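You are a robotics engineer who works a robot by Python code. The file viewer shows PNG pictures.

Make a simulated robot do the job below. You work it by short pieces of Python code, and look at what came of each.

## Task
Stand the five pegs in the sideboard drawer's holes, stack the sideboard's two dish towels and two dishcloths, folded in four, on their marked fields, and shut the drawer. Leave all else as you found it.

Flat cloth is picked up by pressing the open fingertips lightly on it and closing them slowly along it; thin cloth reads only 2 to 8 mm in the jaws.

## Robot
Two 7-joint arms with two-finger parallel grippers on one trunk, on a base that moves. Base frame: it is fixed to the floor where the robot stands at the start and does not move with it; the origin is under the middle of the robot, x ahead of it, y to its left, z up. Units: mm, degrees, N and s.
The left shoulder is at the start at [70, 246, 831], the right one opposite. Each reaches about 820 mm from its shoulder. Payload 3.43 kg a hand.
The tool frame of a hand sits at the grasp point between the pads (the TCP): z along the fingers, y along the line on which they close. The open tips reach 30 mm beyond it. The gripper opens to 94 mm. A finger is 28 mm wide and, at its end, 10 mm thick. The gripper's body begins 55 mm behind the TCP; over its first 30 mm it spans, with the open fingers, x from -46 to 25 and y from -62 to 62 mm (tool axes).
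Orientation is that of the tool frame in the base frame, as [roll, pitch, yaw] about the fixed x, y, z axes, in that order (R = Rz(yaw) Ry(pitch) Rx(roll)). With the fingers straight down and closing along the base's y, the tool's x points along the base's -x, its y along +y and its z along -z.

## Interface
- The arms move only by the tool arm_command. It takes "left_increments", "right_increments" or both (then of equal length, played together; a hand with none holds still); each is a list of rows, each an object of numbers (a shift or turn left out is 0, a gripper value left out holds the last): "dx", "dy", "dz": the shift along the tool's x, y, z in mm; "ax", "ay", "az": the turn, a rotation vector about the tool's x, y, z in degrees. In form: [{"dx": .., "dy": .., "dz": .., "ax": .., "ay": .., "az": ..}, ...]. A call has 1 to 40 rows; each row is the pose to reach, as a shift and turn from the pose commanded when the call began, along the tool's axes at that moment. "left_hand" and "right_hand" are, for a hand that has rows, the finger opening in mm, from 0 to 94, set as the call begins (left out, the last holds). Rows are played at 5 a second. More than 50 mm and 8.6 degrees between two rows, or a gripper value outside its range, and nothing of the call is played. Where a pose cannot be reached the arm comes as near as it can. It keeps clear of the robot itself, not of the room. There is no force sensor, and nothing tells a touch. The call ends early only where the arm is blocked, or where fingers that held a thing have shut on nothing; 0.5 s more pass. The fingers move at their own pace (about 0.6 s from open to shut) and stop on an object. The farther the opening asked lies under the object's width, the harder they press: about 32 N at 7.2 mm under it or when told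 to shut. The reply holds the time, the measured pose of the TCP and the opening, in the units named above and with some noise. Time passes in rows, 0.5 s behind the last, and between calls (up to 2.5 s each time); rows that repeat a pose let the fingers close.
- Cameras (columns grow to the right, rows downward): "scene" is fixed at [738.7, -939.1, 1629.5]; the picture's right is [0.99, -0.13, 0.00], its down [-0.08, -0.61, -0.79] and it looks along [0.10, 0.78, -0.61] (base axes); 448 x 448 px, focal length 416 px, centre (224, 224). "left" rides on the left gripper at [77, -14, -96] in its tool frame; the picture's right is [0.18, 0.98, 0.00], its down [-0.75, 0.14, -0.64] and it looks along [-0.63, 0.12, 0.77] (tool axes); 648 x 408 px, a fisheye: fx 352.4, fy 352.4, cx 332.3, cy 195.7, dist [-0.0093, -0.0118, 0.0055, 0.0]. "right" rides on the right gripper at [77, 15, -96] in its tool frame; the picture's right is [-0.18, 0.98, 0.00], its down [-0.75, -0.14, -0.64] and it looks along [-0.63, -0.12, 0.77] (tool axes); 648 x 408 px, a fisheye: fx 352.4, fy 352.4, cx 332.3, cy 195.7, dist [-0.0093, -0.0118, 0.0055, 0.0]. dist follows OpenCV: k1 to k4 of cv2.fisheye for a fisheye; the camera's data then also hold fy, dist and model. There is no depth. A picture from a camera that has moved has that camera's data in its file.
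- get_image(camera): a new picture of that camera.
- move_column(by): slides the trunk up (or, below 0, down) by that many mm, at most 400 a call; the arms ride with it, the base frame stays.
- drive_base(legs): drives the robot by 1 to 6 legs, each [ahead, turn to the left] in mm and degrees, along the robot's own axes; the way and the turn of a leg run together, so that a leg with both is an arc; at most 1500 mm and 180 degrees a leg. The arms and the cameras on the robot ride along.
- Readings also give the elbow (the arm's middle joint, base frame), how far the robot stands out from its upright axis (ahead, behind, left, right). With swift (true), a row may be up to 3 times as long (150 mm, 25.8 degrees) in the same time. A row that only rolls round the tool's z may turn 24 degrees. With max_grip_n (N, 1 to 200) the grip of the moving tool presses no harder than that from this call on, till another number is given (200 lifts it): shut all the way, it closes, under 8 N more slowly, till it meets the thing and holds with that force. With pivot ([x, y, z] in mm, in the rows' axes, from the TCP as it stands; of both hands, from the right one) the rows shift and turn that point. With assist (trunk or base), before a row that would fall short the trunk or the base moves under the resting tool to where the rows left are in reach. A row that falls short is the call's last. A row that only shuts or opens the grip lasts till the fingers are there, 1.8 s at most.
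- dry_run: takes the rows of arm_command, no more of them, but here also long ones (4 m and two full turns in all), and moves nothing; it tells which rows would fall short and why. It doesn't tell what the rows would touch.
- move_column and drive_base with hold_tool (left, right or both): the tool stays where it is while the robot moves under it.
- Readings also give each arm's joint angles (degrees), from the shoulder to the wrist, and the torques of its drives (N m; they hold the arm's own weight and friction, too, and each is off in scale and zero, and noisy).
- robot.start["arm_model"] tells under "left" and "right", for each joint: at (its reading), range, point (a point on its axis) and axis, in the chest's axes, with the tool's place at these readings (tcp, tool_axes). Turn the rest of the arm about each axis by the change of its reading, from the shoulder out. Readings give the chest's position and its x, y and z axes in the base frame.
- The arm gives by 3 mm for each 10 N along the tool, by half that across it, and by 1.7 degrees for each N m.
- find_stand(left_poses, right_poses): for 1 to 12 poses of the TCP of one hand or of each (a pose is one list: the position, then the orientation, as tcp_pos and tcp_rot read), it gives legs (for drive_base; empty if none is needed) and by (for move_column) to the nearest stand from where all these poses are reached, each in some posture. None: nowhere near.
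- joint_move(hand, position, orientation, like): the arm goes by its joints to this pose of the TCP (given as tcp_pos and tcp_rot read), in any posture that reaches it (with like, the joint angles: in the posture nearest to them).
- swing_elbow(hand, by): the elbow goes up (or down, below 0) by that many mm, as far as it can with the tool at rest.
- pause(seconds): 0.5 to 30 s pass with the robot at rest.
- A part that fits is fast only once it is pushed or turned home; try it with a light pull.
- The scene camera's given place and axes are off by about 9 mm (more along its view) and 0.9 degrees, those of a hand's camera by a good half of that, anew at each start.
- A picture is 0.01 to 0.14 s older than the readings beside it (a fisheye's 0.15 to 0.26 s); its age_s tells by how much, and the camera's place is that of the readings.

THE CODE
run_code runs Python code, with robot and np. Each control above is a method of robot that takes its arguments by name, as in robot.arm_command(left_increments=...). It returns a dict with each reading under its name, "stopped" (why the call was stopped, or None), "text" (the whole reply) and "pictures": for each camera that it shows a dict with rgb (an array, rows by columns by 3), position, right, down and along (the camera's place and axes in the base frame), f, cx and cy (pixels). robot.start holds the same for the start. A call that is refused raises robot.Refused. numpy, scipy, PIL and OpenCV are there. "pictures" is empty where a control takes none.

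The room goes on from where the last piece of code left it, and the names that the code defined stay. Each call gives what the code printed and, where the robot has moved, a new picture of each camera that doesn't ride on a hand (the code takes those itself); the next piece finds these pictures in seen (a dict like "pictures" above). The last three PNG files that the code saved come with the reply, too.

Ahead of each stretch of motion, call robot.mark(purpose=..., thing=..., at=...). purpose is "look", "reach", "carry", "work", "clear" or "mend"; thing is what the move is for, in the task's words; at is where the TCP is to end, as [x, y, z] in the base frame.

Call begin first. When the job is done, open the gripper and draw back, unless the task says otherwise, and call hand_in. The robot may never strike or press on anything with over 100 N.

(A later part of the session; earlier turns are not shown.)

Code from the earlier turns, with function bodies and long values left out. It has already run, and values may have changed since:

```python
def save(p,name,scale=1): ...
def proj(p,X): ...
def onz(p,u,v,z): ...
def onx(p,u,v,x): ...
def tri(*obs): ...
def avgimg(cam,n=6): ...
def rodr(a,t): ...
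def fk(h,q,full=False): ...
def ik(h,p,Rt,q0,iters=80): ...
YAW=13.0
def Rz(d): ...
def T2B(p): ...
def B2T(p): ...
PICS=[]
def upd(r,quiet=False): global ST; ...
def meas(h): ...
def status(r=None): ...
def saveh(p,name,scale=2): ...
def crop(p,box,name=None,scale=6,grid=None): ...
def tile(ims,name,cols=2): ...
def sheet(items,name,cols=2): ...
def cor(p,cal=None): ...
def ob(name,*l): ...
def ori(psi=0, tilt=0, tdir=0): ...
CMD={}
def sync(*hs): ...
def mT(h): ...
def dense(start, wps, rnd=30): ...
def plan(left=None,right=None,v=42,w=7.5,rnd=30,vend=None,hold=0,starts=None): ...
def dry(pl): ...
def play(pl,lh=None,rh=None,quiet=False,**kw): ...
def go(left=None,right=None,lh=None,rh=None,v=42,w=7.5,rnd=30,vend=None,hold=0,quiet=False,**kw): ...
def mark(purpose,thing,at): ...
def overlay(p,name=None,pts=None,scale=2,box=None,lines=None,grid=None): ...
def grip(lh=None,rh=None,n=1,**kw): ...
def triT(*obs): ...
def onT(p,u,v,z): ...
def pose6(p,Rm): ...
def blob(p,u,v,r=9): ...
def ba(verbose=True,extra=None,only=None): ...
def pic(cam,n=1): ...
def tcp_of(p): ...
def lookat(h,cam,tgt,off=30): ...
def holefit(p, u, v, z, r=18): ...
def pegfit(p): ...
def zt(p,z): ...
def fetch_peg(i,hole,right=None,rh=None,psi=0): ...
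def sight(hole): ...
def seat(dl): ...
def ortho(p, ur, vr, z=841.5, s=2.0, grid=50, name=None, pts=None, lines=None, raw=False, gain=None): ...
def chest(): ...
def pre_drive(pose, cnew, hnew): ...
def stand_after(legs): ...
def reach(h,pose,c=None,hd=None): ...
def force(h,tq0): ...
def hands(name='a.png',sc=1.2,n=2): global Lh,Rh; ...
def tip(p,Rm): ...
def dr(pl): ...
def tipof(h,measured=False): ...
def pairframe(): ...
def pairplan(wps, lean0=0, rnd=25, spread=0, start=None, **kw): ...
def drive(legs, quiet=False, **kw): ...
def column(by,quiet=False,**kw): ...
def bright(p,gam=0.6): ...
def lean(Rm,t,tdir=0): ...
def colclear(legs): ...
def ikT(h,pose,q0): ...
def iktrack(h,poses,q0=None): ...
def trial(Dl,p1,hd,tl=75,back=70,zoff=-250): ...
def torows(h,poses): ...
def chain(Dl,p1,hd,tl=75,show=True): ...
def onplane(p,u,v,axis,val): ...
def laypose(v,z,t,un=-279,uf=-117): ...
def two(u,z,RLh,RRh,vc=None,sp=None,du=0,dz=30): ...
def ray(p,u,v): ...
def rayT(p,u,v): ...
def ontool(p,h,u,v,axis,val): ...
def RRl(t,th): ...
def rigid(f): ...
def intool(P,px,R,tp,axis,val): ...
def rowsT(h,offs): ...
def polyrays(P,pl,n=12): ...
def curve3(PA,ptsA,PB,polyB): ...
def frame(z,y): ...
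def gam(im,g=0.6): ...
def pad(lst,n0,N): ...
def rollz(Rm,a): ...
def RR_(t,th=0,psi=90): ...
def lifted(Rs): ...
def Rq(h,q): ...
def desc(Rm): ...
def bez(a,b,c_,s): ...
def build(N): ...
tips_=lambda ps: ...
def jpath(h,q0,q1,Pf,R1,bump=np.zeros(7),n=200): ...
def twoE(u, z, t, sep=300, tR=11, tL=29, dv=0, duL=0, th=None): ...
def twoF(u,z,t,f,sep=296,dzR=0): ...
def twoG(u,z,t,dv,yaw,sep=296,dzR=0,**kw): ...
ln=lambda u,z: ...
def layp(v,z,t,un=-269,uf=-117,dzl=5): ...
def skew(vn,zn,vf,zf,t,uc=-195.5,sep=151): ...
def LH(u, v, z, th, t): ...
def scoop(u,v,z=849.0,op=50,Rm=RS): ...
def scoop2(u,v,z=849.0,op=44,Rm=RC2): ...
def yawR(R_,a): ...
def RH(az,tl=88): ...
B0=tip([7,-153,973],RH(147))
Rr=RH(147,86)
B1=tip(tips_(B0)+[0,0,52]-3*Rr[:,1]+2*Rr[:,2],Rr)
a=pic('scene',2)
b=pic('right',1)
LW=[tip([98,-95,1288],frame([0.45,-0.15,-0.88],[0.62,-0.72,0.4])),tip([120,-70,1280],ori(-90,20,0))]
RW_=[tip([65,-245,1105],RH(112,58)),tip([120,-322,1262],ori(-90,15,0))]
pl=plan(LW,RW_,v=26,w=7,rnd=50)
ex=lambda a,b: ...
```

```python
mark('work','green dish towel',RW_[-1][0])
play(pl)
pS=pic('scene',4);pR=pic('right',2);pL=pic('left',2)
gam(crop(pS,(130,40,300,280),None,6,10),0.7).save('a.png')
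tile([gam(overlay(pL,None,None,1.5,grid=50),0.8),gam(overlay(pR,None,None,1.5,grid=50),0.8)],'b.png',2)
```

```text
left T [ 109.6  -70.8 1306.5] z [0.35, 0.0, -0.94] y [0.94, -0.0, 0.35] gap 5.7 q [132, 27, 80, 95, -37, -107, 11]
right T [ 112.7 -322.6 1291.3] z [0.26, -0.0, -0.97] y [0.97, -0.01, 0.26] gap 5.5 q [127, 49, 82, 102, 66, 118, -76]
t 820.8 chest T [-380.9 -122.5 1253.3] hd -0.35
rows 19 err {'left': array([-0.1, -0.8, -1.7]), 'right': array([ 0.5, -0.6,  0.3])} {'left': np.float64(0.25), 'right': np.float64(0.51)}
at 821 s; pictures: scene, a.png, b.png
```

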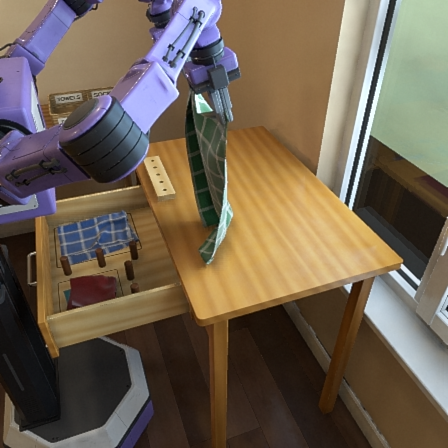

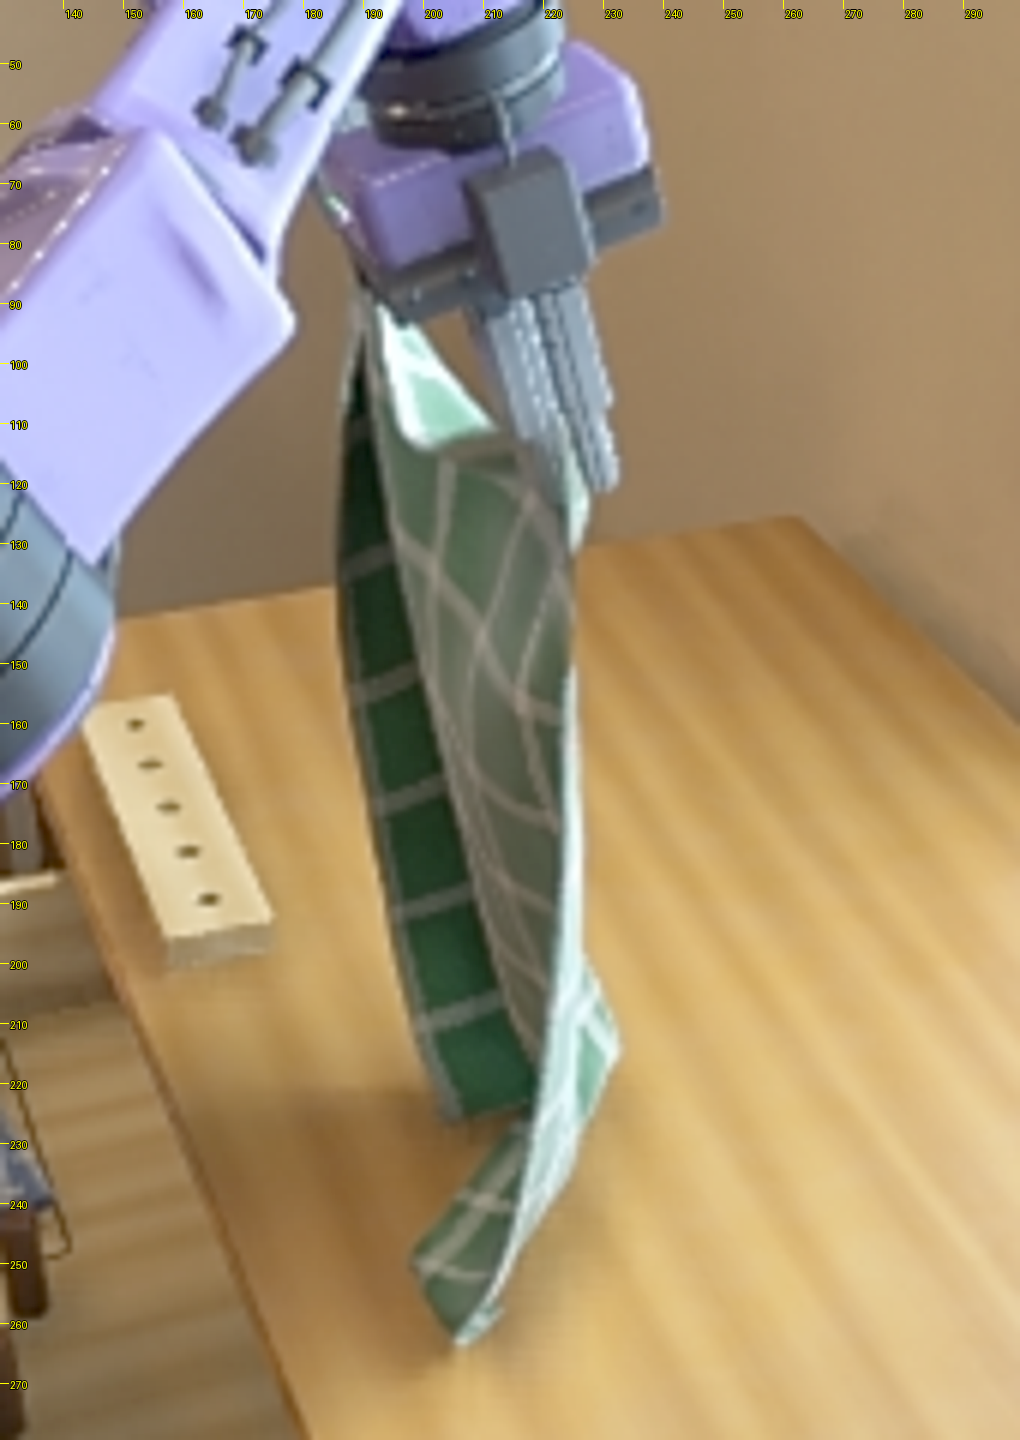

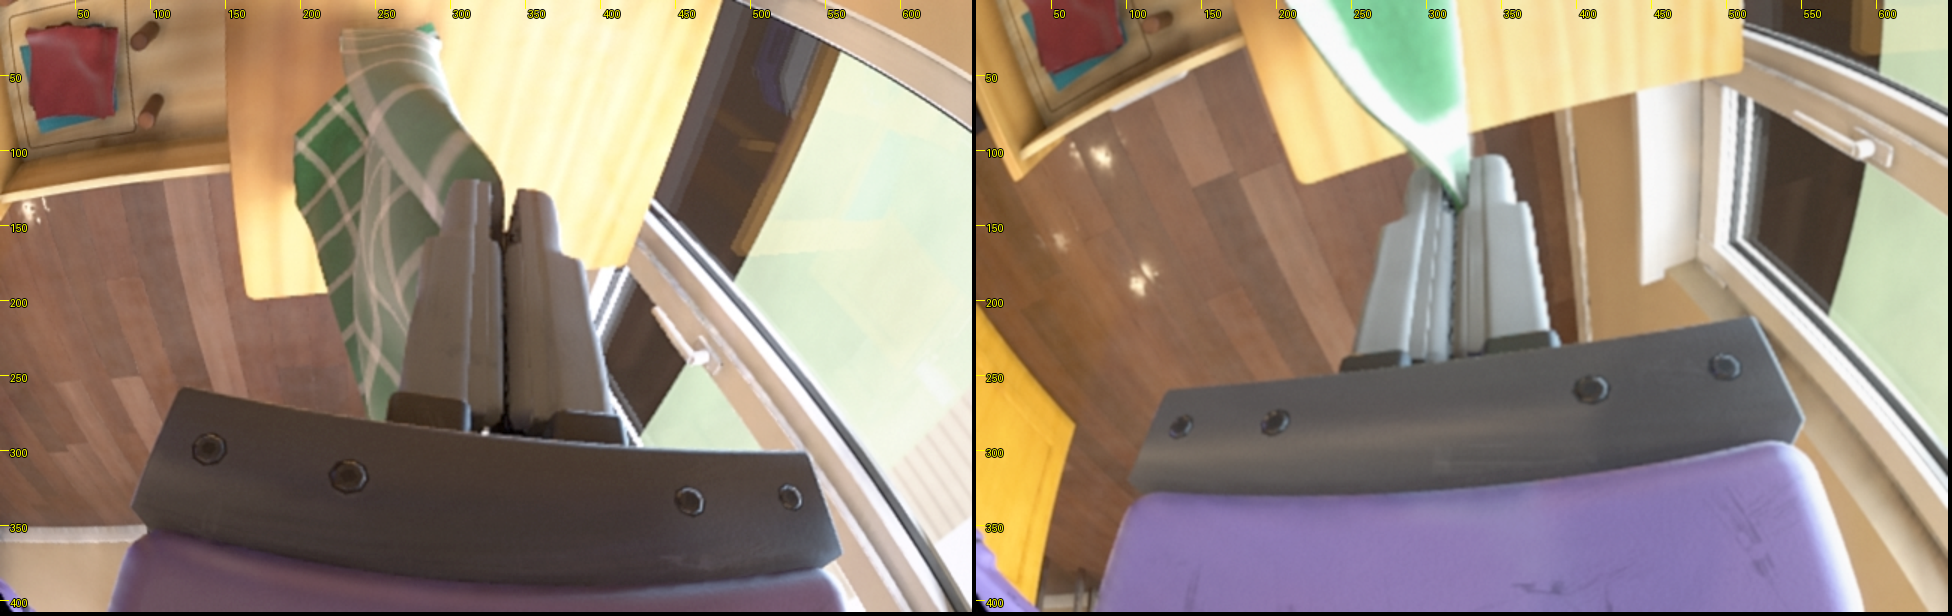

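```python
LW=[tip([122,-70,1165],ori(-90,42,-80)),tip([124,-138,1040],ori(-90,75,-90))]
RW_=[tip([125,-262,1290],ori(-90,14,-25)),tip([130,-172,1275],ori(-90,20,-55))]
print(np.round(LW[-1][1].T,2),np.round(RW_[-1][1].T,2))
pl=plan(LW,RW_,v=24,w=6.5,rnd=50)
print('hem',round(ex(CMD['left'],CMD['right'])),[round(ex(a,b)) for a,b in zip(pl['left'],pl['right'])])
dr(pl);print(iktrack('left',pl['left'])[::4],iktrack('right',pl['right'])[::4])
```

```text
[[-0.   0.3 -1. ]
 [ 1.   0.  -0. ]
 [ 0.  -1.  -0.3]] [[ 0.   1.  -0.3]
 [ 1.   0.   0.2]
 [ 0.2 -0.3 -0.9]]
hem 225 [222, 216, 211, 208, 208, 208, 208, 207, 205, 204, 206, 213, 222, 229, 234]
15 rows: every row is in reach
[([130, 29, 81, 97, -38, -105, 10], 0), ([113, 45, 87, 106, -46, -82, -4], 0), ([91, 53, 92, 108, -44, -58, -29], 0), ([65, 48, 101, 100, -31, -47, -61], 0)] [([127, 48, 82, 102, 66, 118, -77], 0), ([129, 39, 82, 96, 66, 122, -77], 0), ([130, 28, 80, 88, 65, 126, -77], 0), ([130, 14, 77, 79, 64, 129, -77], 0)]
at 823 s; pictures: scene
```

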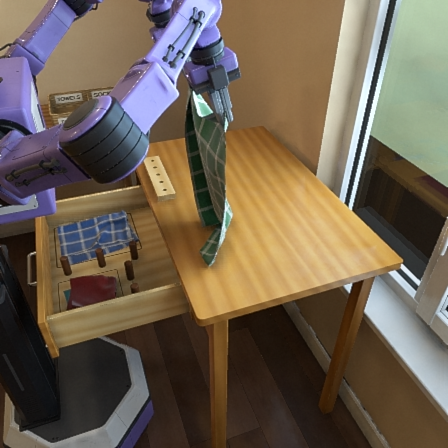

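```python
mark('work','green dish towel',LW[-1][0])
play(pl)
robot.pause(seconds=1.5)
pS=pic('scene',4);pR=pic('right',2);pL=pic('left',2)
gam(crop(pS,(130,40,300,280),None,6,10),0.7).save('a.png')
tile([gam(overlay(pL,None,None,1.5,grid=50),0.8),gam(overlay(pR,None,None,1.5,grid=50),0.8)],'b.png',2)
```

```text
left T [ 125.2 -109.  1046.4] z [-0.0, -0.97, -0.26] y [1.0, 0.0, -0.0] gap 5.9 q [58, 45, 105, 95, -26, -48, -69]
right T [ 124.6 -164.1 1302.7] z [0.2, -0.28, -0.94] y [0.98, 0.02, 0.2] gap 5.7 q [130, 10, 76, 77, 65, 130, -77]
t 826.9 chest T [-380.7 -122.4 1254. ] hd -0.35
rows 15 err {'left': array([ 1.2,  0.1, -1.4]), 'right': array([ 0.5, -0.5, -0.5])} {'left': np.float64(0.11), 'right': np.float64(0.22)}
at 828 s; pictures: scene, a.png, b.png
```

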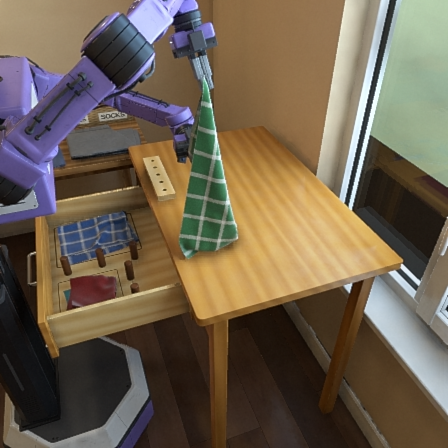

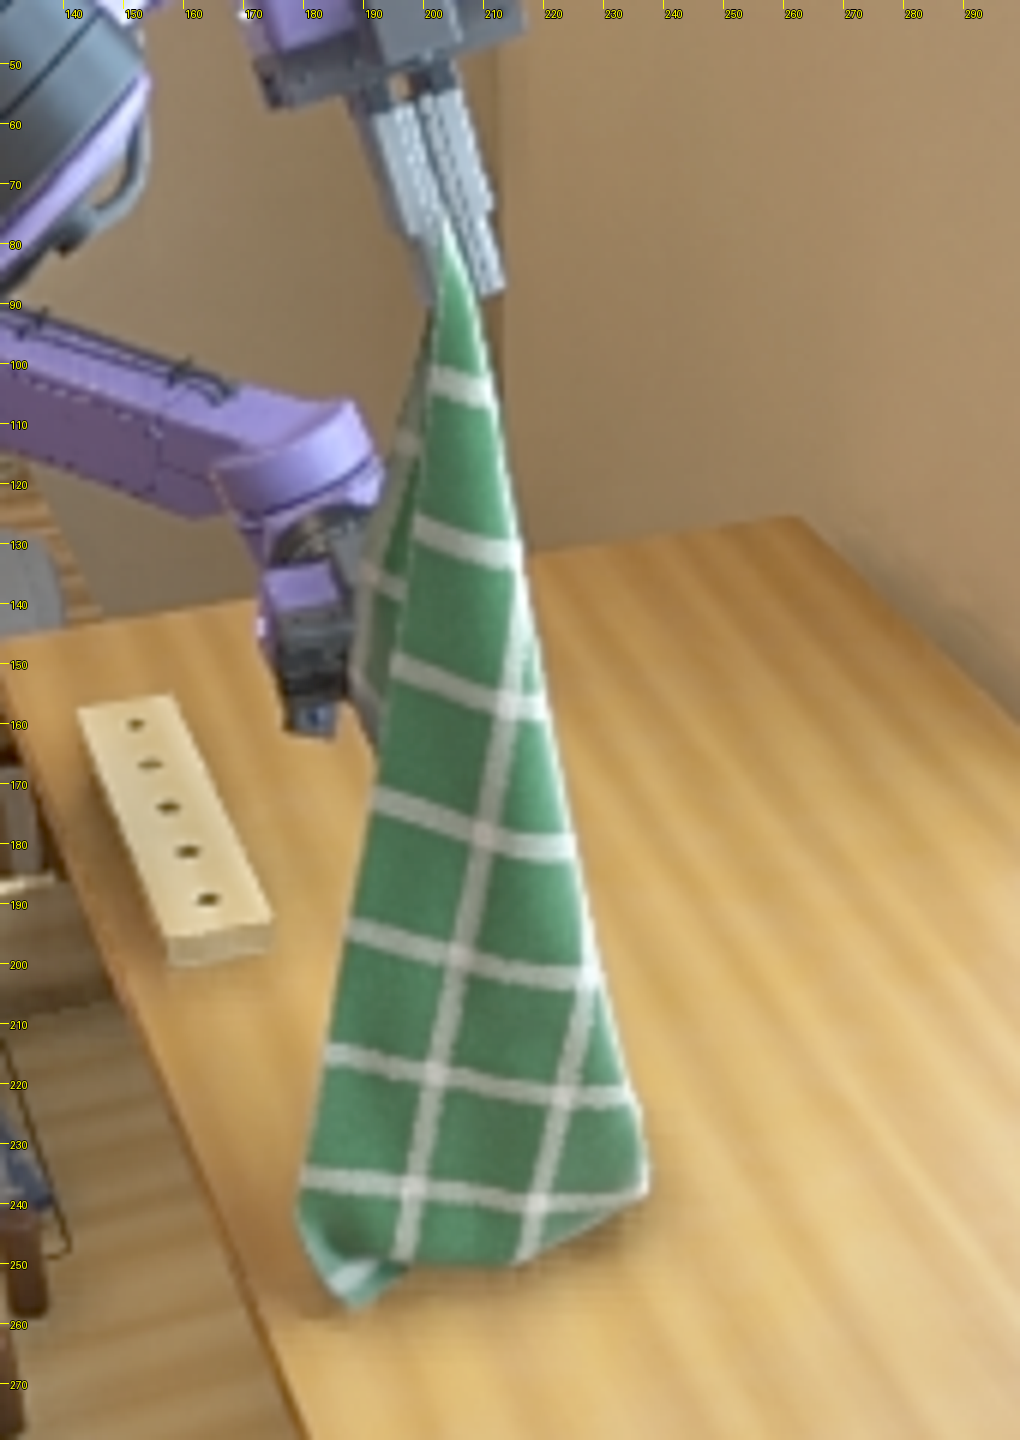

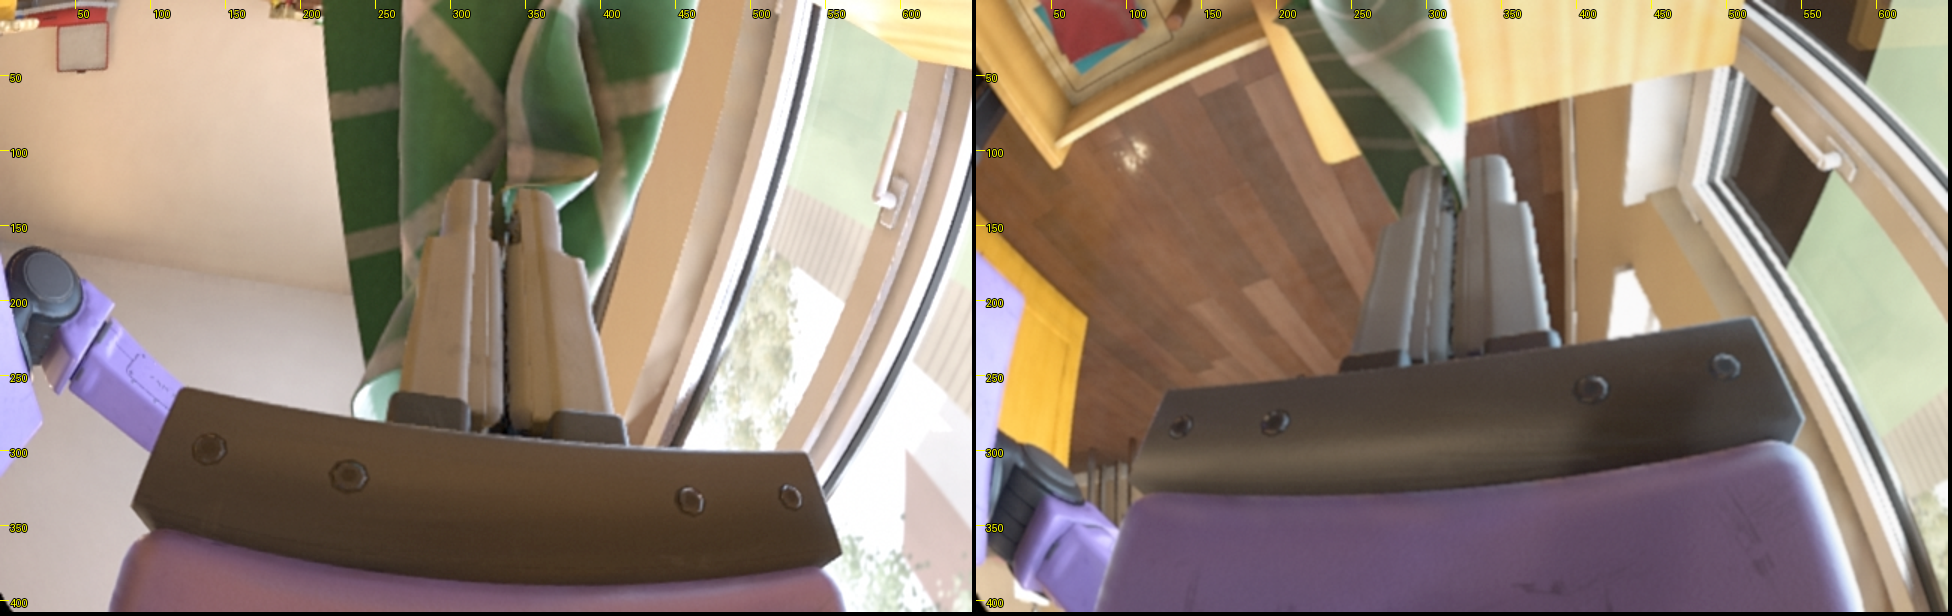

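```python
mark('work','green dish towel',CMD['left'][0])
grip(lh=48,n=3)
robot.pause(seconds=1.0)
ims=[]
pS=pic('scene',4);pL=pic('left',1);robot.pause(seconds=0.6);pL_b=pic('left',1);pR=pic('right',1)
gam(crop(pS,(150,80,250,220),None,8,10),0.7).save('a.png')
tile([gam(overlay(pL,None,None,1.5,grid=50),0.7),gam(overlay(pL_b,None,None,1.5,grid=50),0.7)],'b.png',2)
```

```text
left T [ 125.3 -108.8 1046. ] z [-0.0, -0.97, -0.26] y [1.0, -0.0, -0.0] gap 47.5 q [58, 45, 105, 95, -26, -48, -69]
right T [ 125.2 -164.5 1303.1] z [0.19, -0.28, -0.94] y [0.98, 0.03, 0.19] gap 5.7 q [130, 10, 76, 76, 65, 130, -77]
t 829.8 chest T [-380.8 -122.7 1254. ] hd -0.35
rows 3 err {'left': array([ 1.3,  0.2, -1.8])} {'left': np.float64(0.24)}
at 832 s; pictures: scene, a.png, b.png
```

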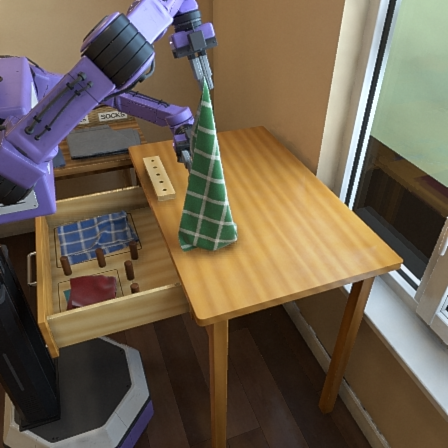

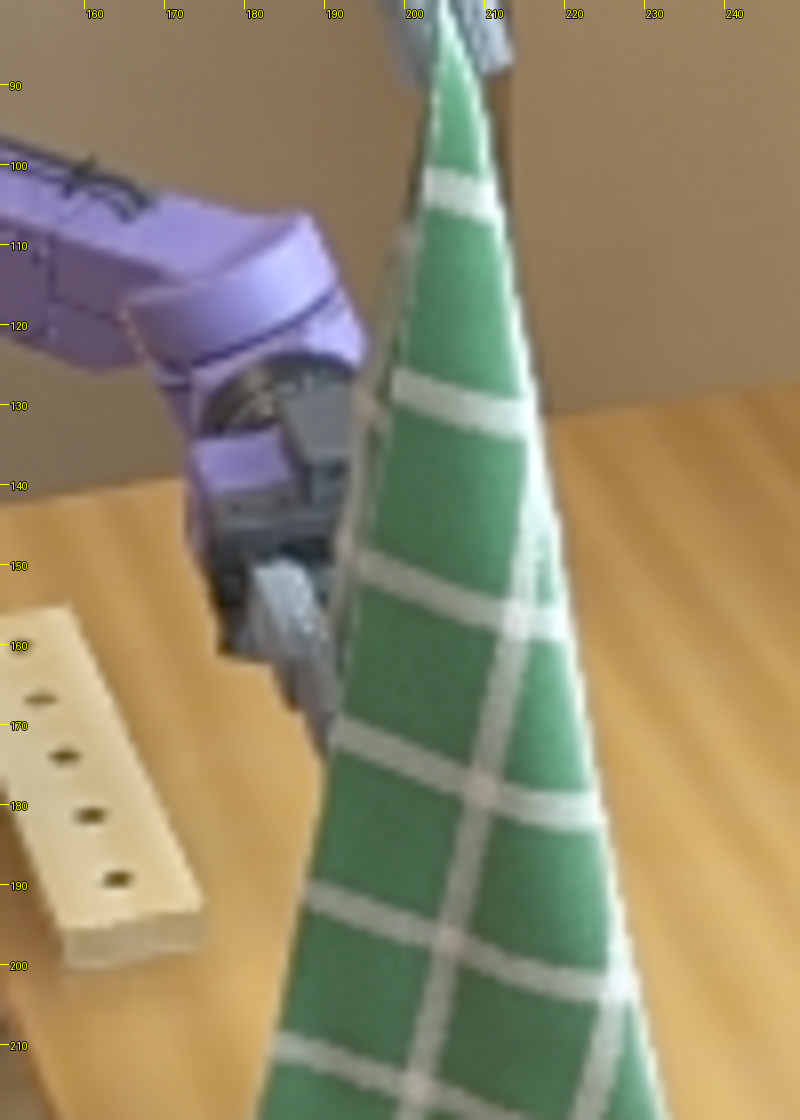

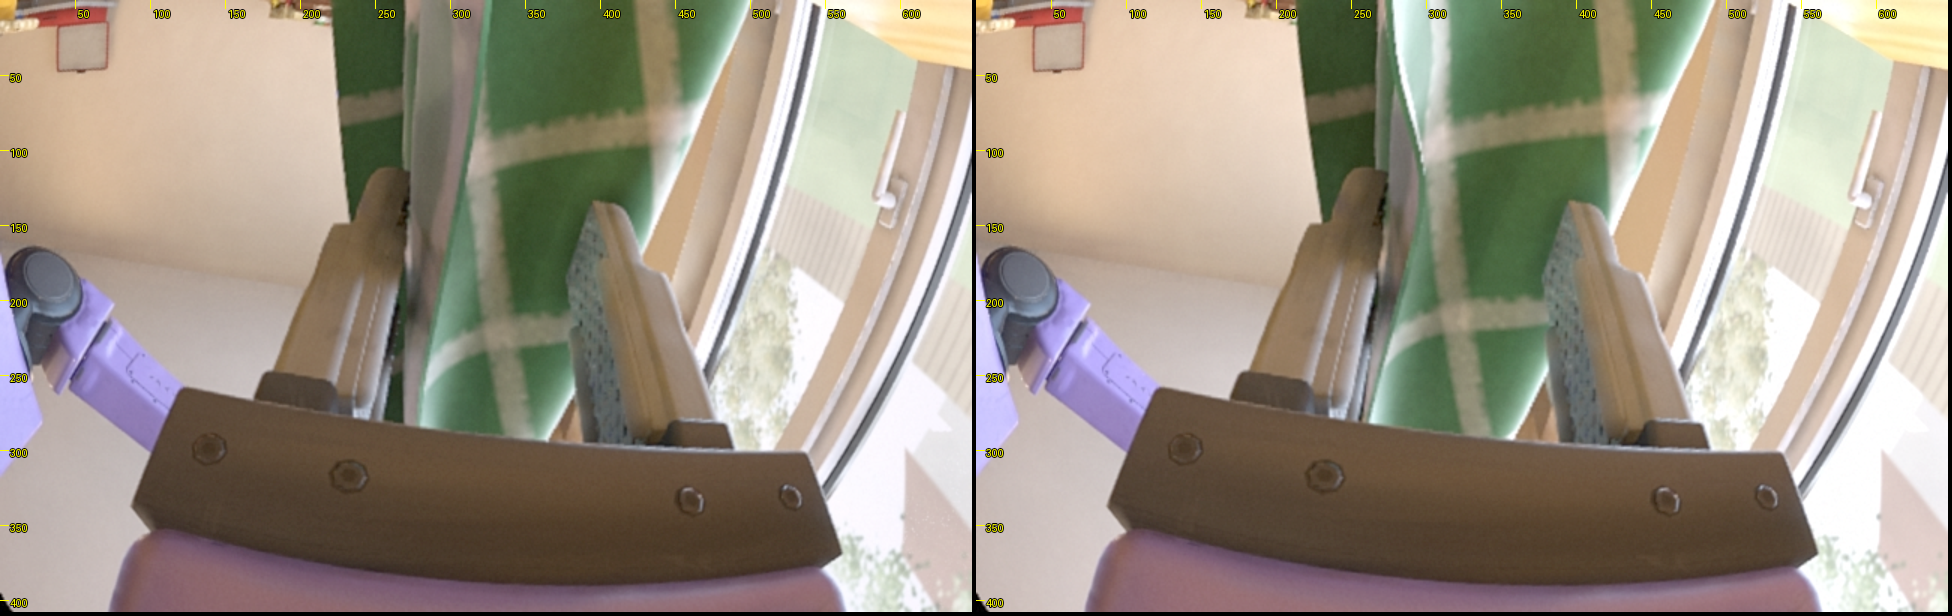

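```python
Lr=CMD['left'][1]
L9=tip(tipof('left')+[-10,0,-33],Lr)
pl=plan([L9],None,v=12)
if dr(pl):
    mark('reach','green dish towel',L9[0])
    play(pl,lh=40)
    pS=pic('scene',4);pL=pic('left',1);robot.pause(seconds=0.6);pL_b=pic('left',1)
    gam(crop(pS,(150,80,250,220),None,8,10),0.7).save('a.png')
    tile([gam(overlay(pL,None,None,1.5,grid=50),0.7),gam(overlay(pL_b,None,None,1.5,grid=50),0.7)],'b.png',2)
```

```text
5 rows: every row is in reach
left T [ 114.5 -109.2 1013.6] z [-0.0, -0.97, -0.26] y [1.0, 0.0, -0.0] gap 39.6 q [54, 45, 104, 95, -26, -47, -74]
right T [ 124.8 -164.5 1303.2] z [0.2, -0.28, -0.94] y [0.98, 0.03, 0.2] gap 5.7 q [131, 10, 76, 76, 65, 130, -77]
t 835.6 chest T [-381.  -122.7 1254. ] hd -0.35
rows 5 err {'left': array([ 0.5, -0.1, -1.2])} {'left': np.float64(0.21)}
at 836 s; pictures: scene, a.png, b.png
```

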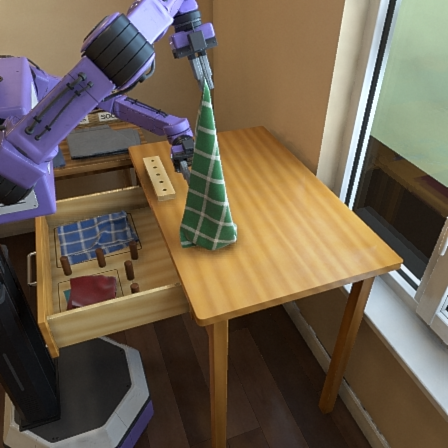

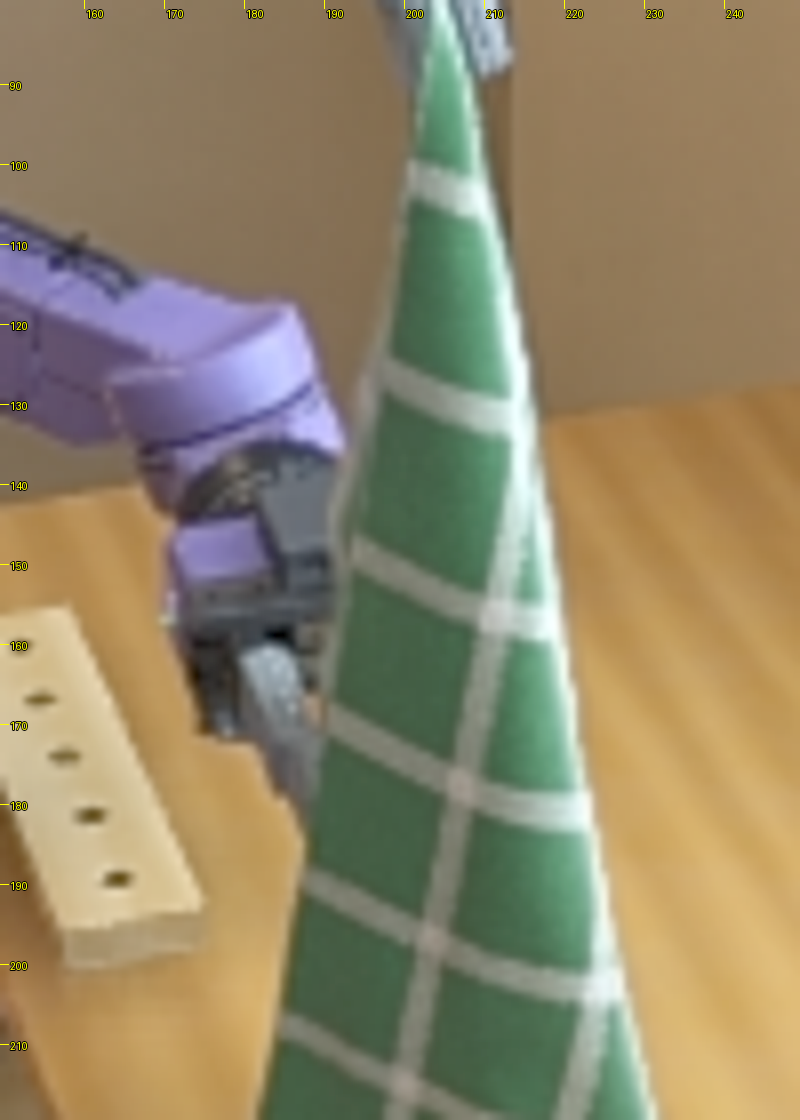

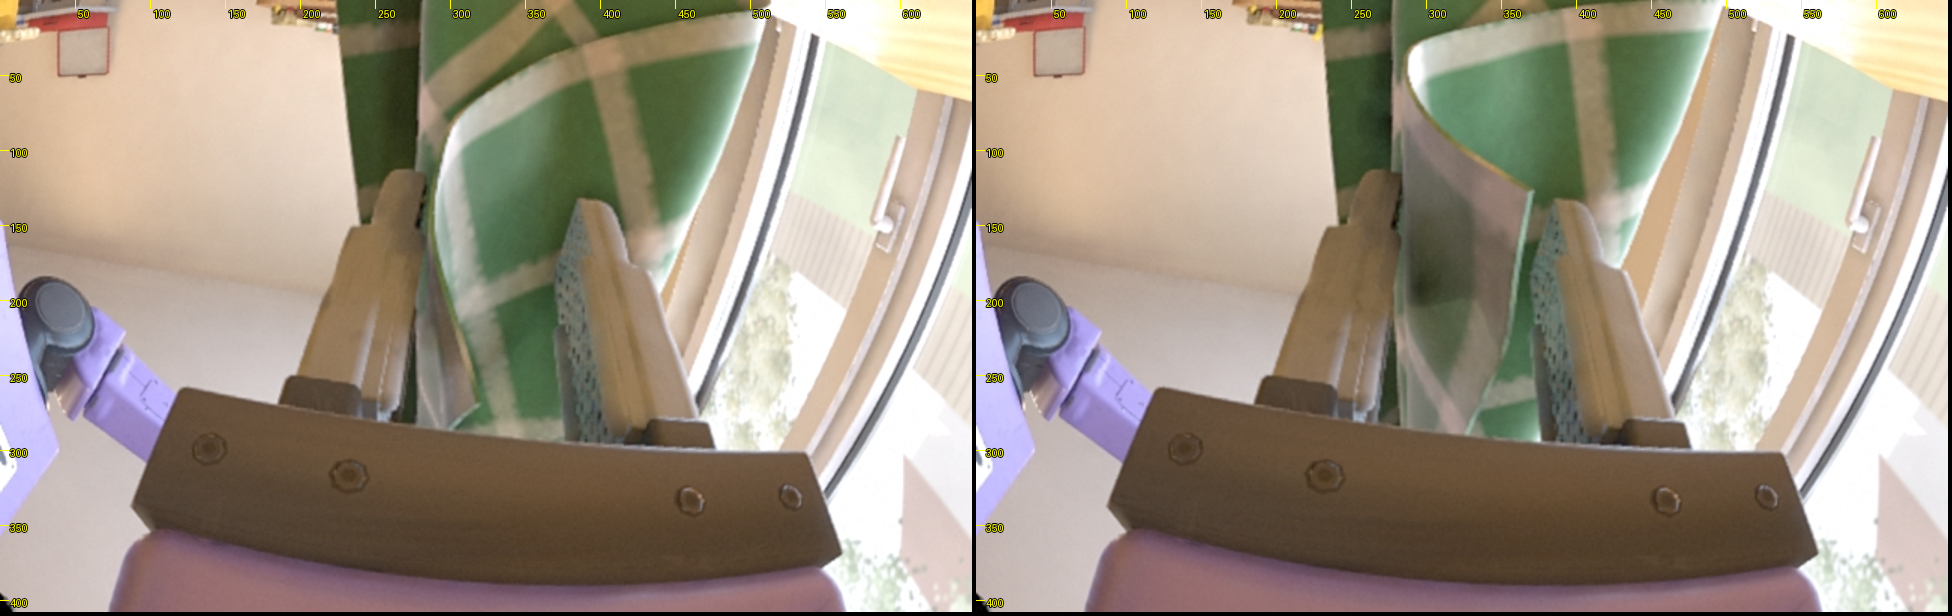

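```python
robot.pause(seconds=8)
ims=[];FR=[]
for k in range(6):
    b=pic('left',1);FR.append(b);ims.append(gam(crop(b,(230,0,460,300),None,2.6,50),0.7))
    robot.pause(seconds=0.5)
tile(ims,'a.png',3)
```

```text
at 850 s; pictures: scene, a.png
```

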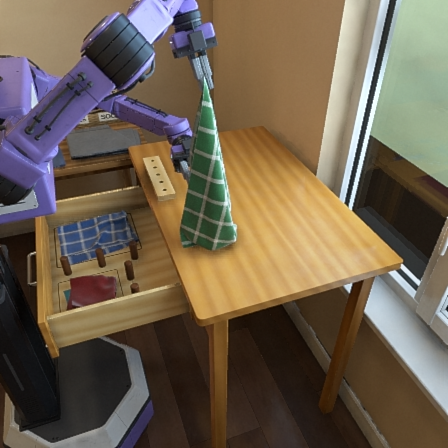

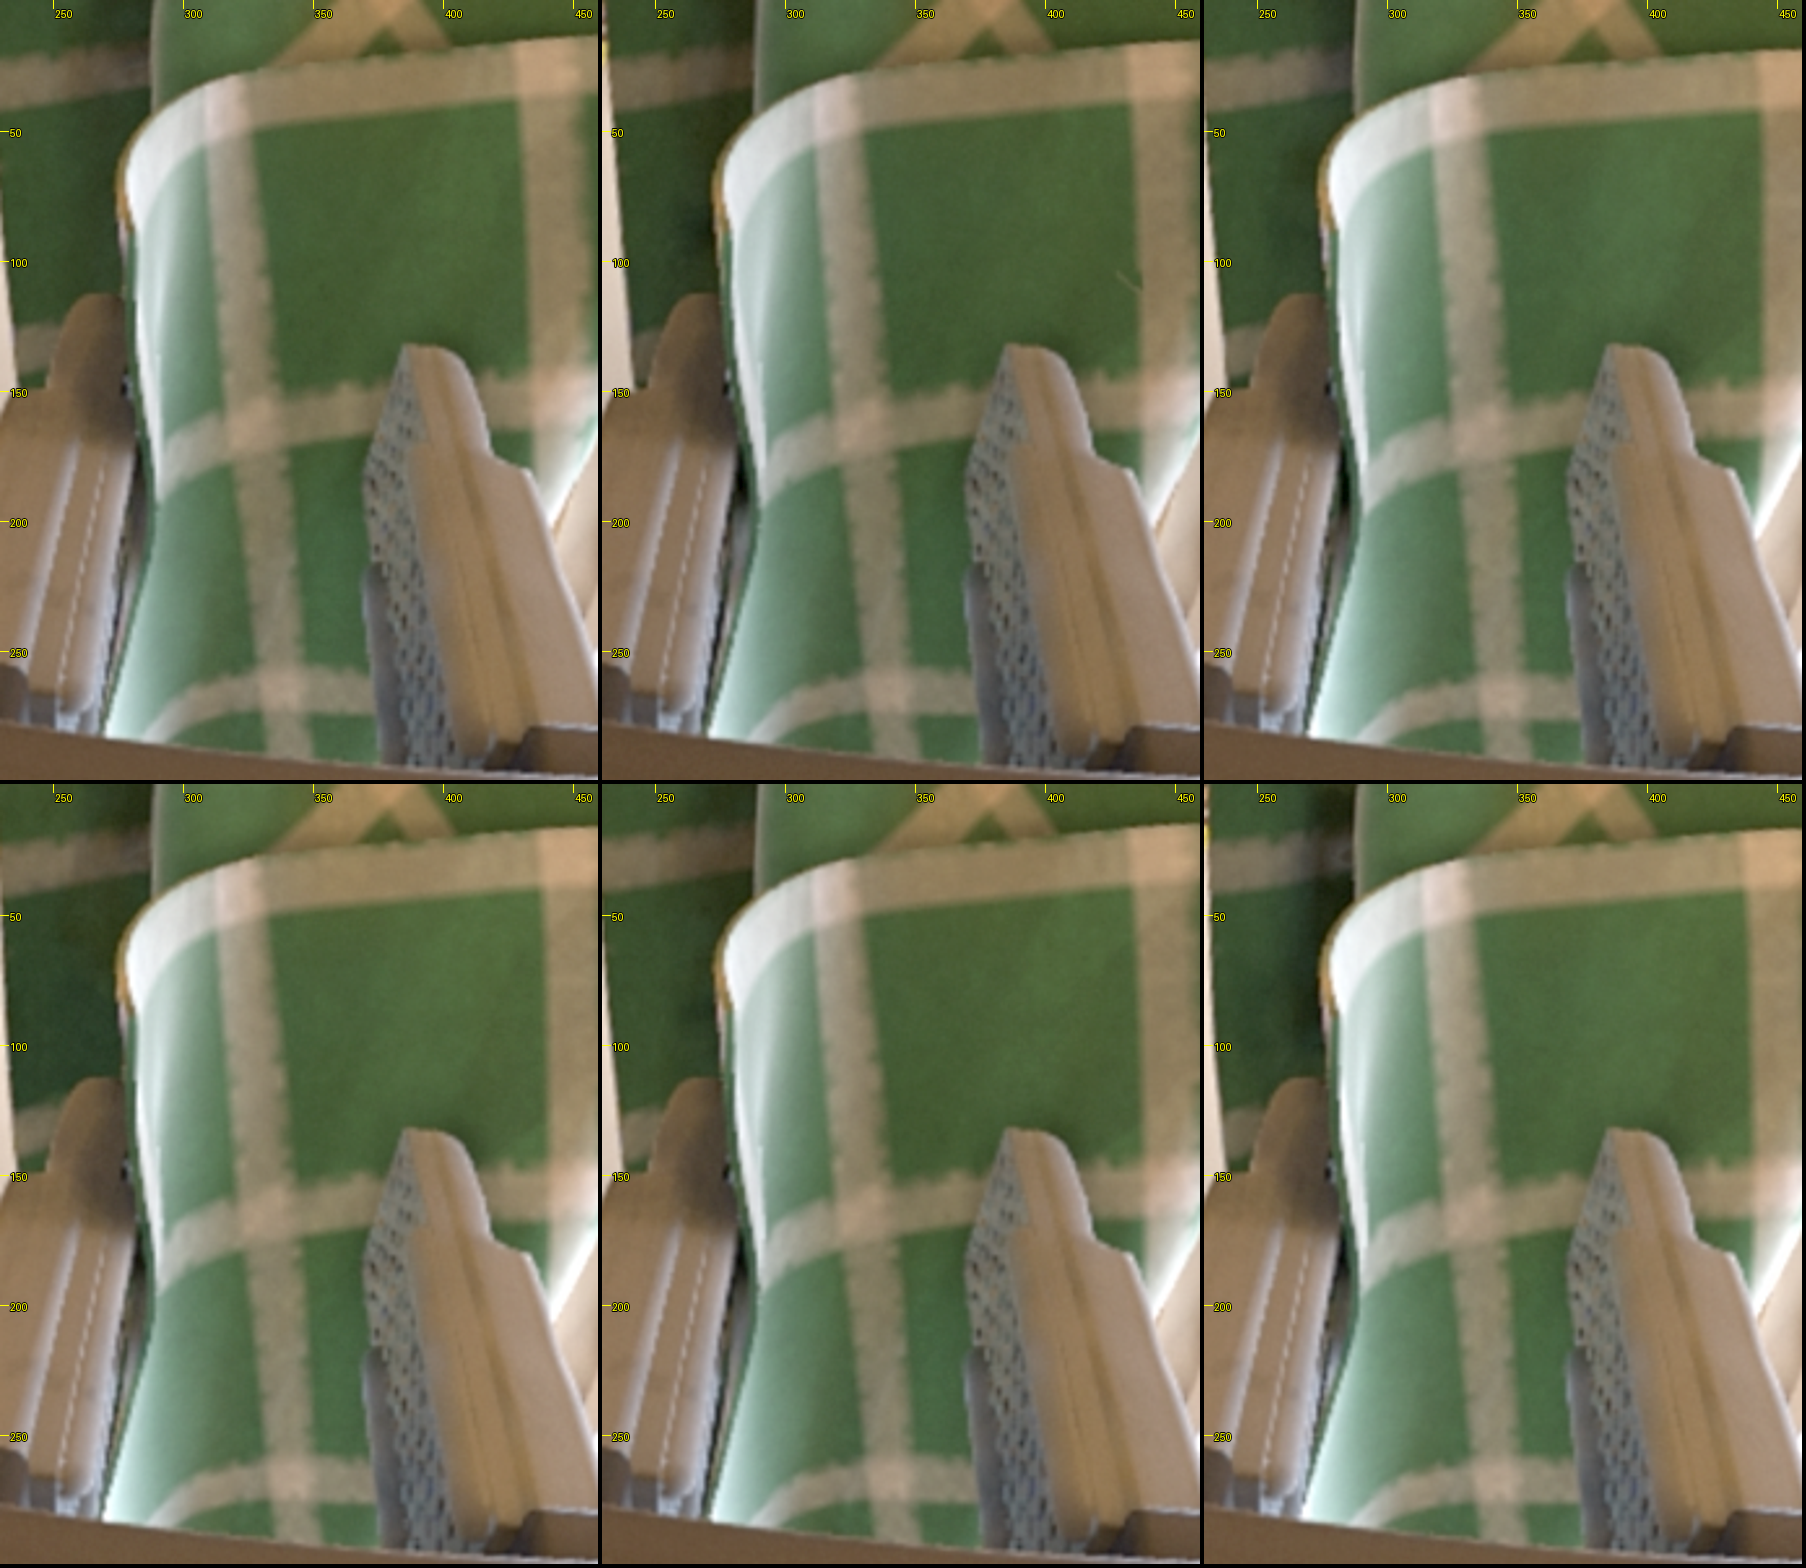

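```python
b=FR[-1]
pT,RT=mT('left');o=B2T(b['position'])
def dirT(p,u,v):
    o=B2T(cor(p)['position']);q=onT(p,u,v,o[2]+100);d=q-o
    d/=np.linalg.norm(d)
    return o,(d if np.dot(Rz(YAW)@d,p['along'])>0 else -d)
from scipy.optimize import least_squares
px={'a0':(322,40),'a1':(333,165),'a2':(343,267),'b0':(452,28),'b1':(450,158),'c':(279,87),'h1':(291,192)}
D={k:dirT(b,*q)[1] for k,q in px.items()};o=dirT(b,300,100)[0]
ks=list(px)
def res(x):
    P={k:o+D[k]*t for k,t in zip(ks,x)};n=lambda a,c:np.linalg.norm(P[a]-P[c])
    return [n('a0','a1')-59,n('a1','a2')-59,n('a0','a2')-117.5,n('a0','b0')-58.5,n('a1','b1')-58.5,n('b0','b1')-59,n('a0','b1')-83,n('a1','b0')-83,n('c','h1')-63,(n('c','a0')-55)*0.3,(n('h1','a1')-55)*0.3]
for x0 in ([165,165,180,165,165,100,130],[165,165,180,165,165,200,200]):
    s=least_squares(res,x0);print(np.round(s.fun,1))
    for k,t in zip(ks,s.x): X=o+D[k]*t;print(' ',k,np.round(X),np.round(RT.T@(X-pT)-[0,0,30]))
gam(overlay(b,None,None,3,(200,0,520,300),grid=20),0.7).save('a.png')
```

```text
[ 1.8 -0.2  0.2  0.4 -2.5  2.1  0.1 -0.9 -0.9  2.7 -3.5]
  a0 [ 103. -126.  961.] [ 47. -11.   0.]
  a1 [ 119. -148. 1015.] [-12.   4.   7.]
  a2 [ 135. -149. 1072.] [-67.  20.  -7.]
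  b0 [ 157. -143.  943.] [60. 42. 21.]
  b1 [ 173. -146. 1001.] [ 2. 58.  9.]
  c [ 95. -63. 971.] [ 53. -19. -63.]
  h1 [ 101. -108. 1013.] [  0. -13. -31.]
[ 0.   0.  -0.1  0.5 -2.2  2.4 -0.9  0.2  0.2 -0.1 -0.1]
  a0 [ 104. -163.  960.] [ 37. -10.  36.]
  a1 [ 119. -151. 1016.] [-13.   4.   9.]
  a2 [ 135. -150. 1073.] [-68.  20.  -6.]
  b0 [ 157. -144.  943.] [59. 43. 22.]
  b1 [ 173. -147. 1002.] [ 2. 59. 10.]
  c [  85. -204.  992.] [ -4. -29.  67.]
  h1 [ 102. -189. 1051.] [-57. -13.  37.]
at 850 s; pictures: a.png
```

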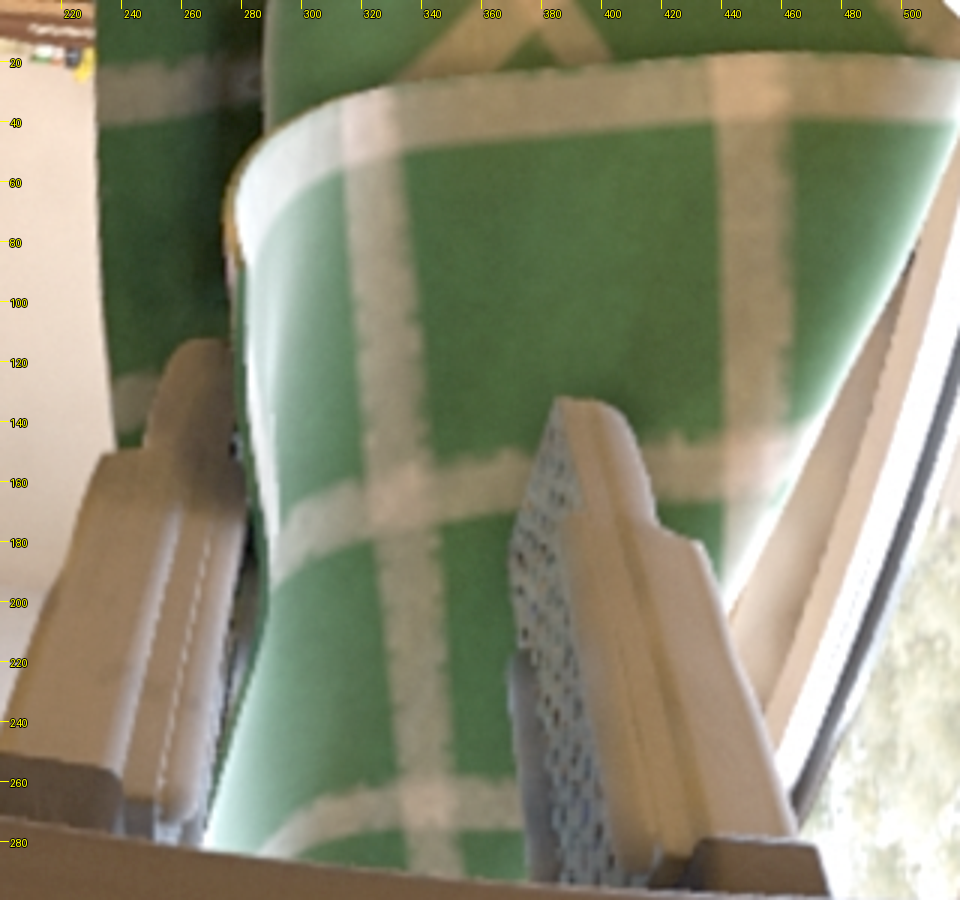

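```python
Lr=ori(-90,60,-90)
L10=tip([110,-104,976],Lr)
pl=plan([L10],None,v=11,w=4)
if dr(pl):
    play(pl,lh=36)
    robot.pause(seconds=2)
    ims=[];FR=[]
    for k in range(3):
        b=pic('left',1);FR.append(b);ims.append(gam(crop(b,(230,0,460,300),None,2.6,50),0.7))
        if k<2: robot.pause(seconds=0.5)
    tile(ims,'a.png',3)
    pS=pic('scene',4);gam(crop(pS,(150,120,230,220),None,9,10),0.7).save('b.png')
```

```text
6 rows: every row is in reach
left T [110.4 -78.1 989.6] z [0.0, -0.87, -0.5] y [1.0, 0.0, 0.0] gap 35.6 q [65, 49, 93, 98, -39, -46, -60]
right T [ 125.  -164.4 1303.3] z [0.2, -0.28, -0.94] y [0.98, 0.03, 0.2] gap 5.7 q [131, 10, 76, 76, 65, 130, -77]
t 854.3 chest T [-381.  -122.6 1254. ] hd -0.35
rows 6 err {'left': array([ 0.4, -0.1, -1.4])} {'left': np.float64(0.19)}
at 858 s; pictures: scene, a.png, b.png
```

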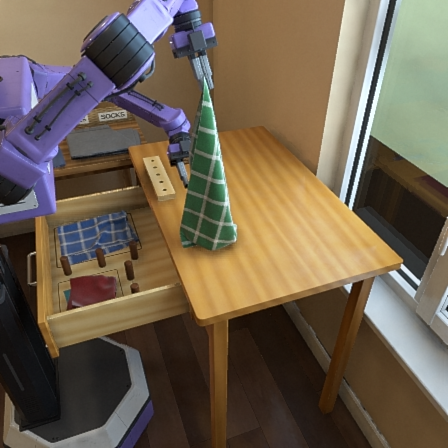

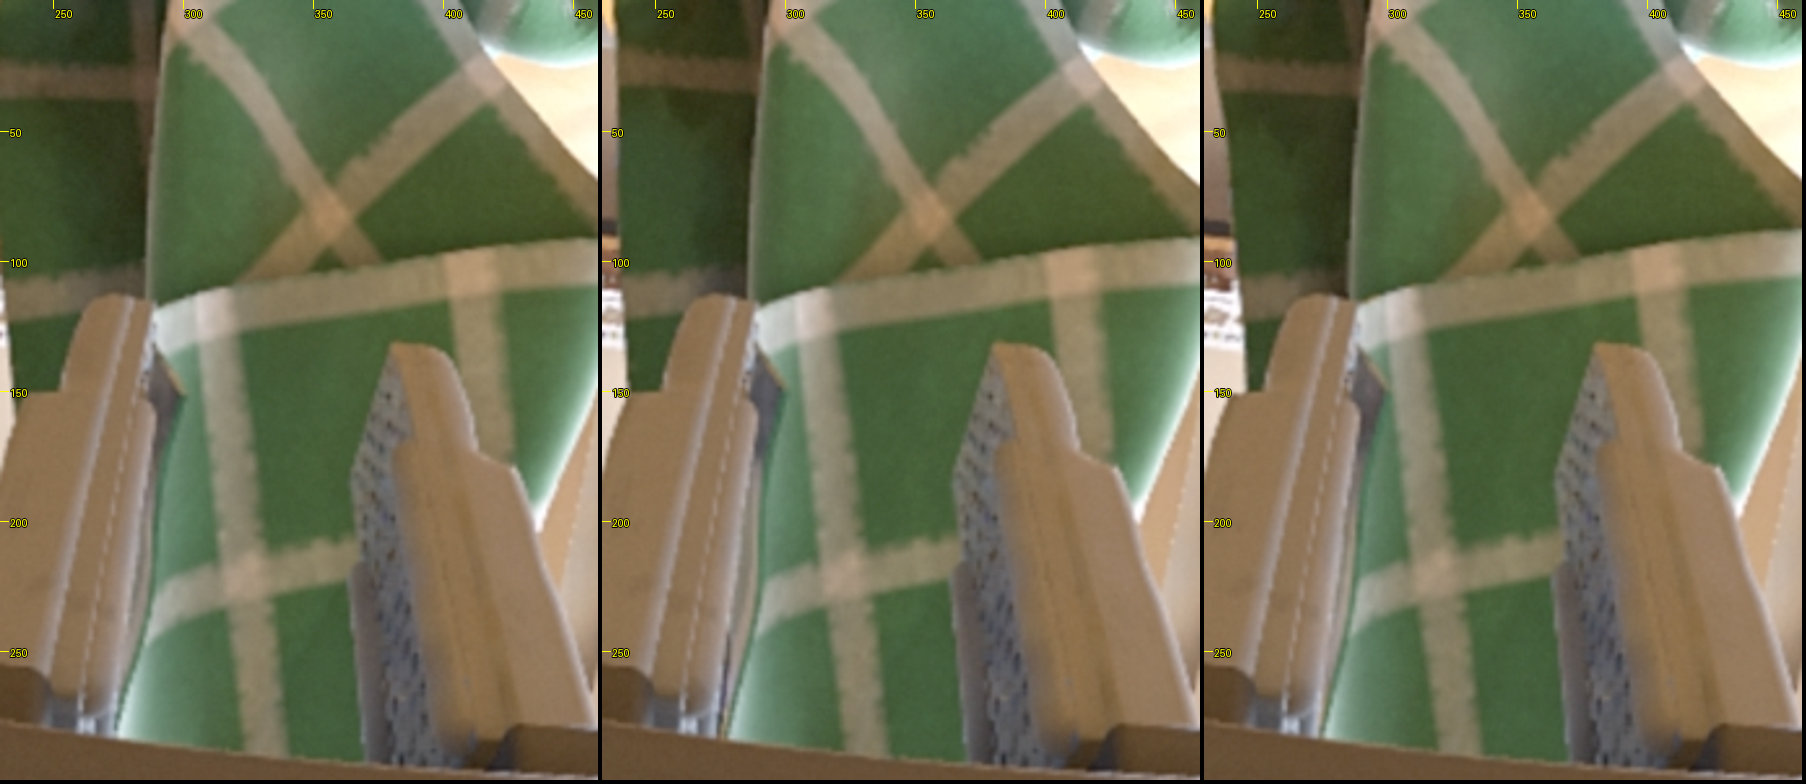

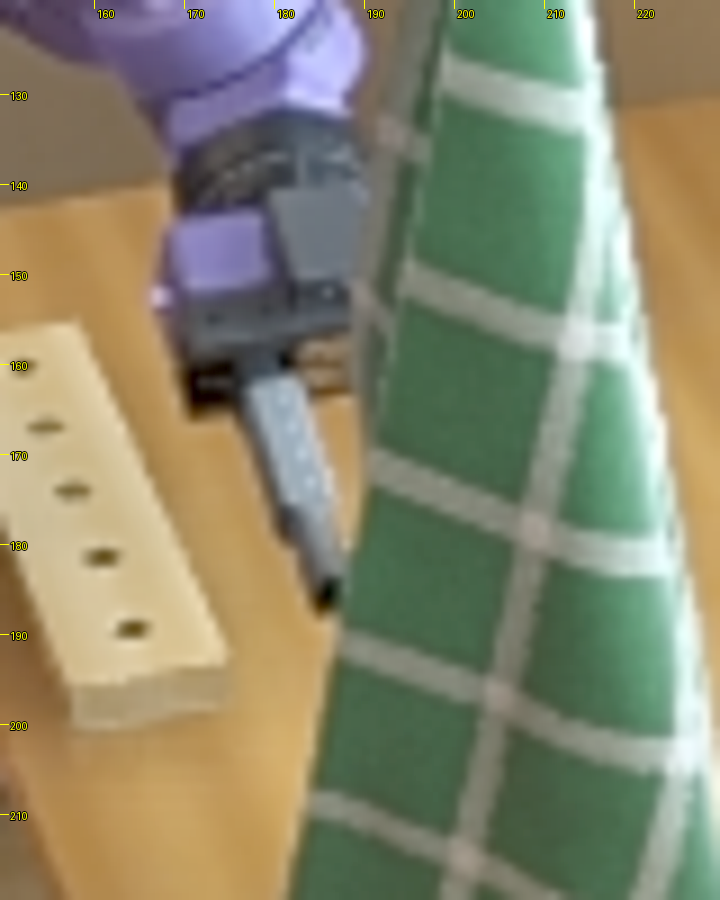

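```python
b0_=PICS[FR[0]['id']-1]
b1_=FR[-1];print(b0_['cam'],b0_['id'],b1_['id'])
pT,RT=mT('left')
for k,q in {'a0':(304,119),'a1':(318,221),'b0':(403,102),'c':(298,148),'h1':(286,238)}.items():
    X,e=triT((b0_,*px[k]),(b1_,*q));print(k,np.round(X),e,np.round(RT.T@(X-pT)-[0,0,30]))
px2={'a0':(304,119),'a1':(318,221),'b0':(403,102),'c':(298,148),'h1':(286,238)}
gam(overlay(b1_,None,None,4,(230,60,480,300),grid=20),0.6).save('a.png')
```

```text
left 607 610
a0 [ 101. -134.  961.] [2.4, 2.4] [-3. -9. 33.]
a1 [ 118. -154. 1018.] [1.7, 1.7] [-62.   7.  22.]
b0 [133. -81. 951.] [0.3, 0.3] [32. 22. -8.]
c [ 96. -65. 972.] [1.5, 1.5] [ 21. -14. -33.]
h1 [ 100. -129. 1023.] [1.3, 1.3] [-54. -11.  -3.]
at 858 s; pictures: a.png
```

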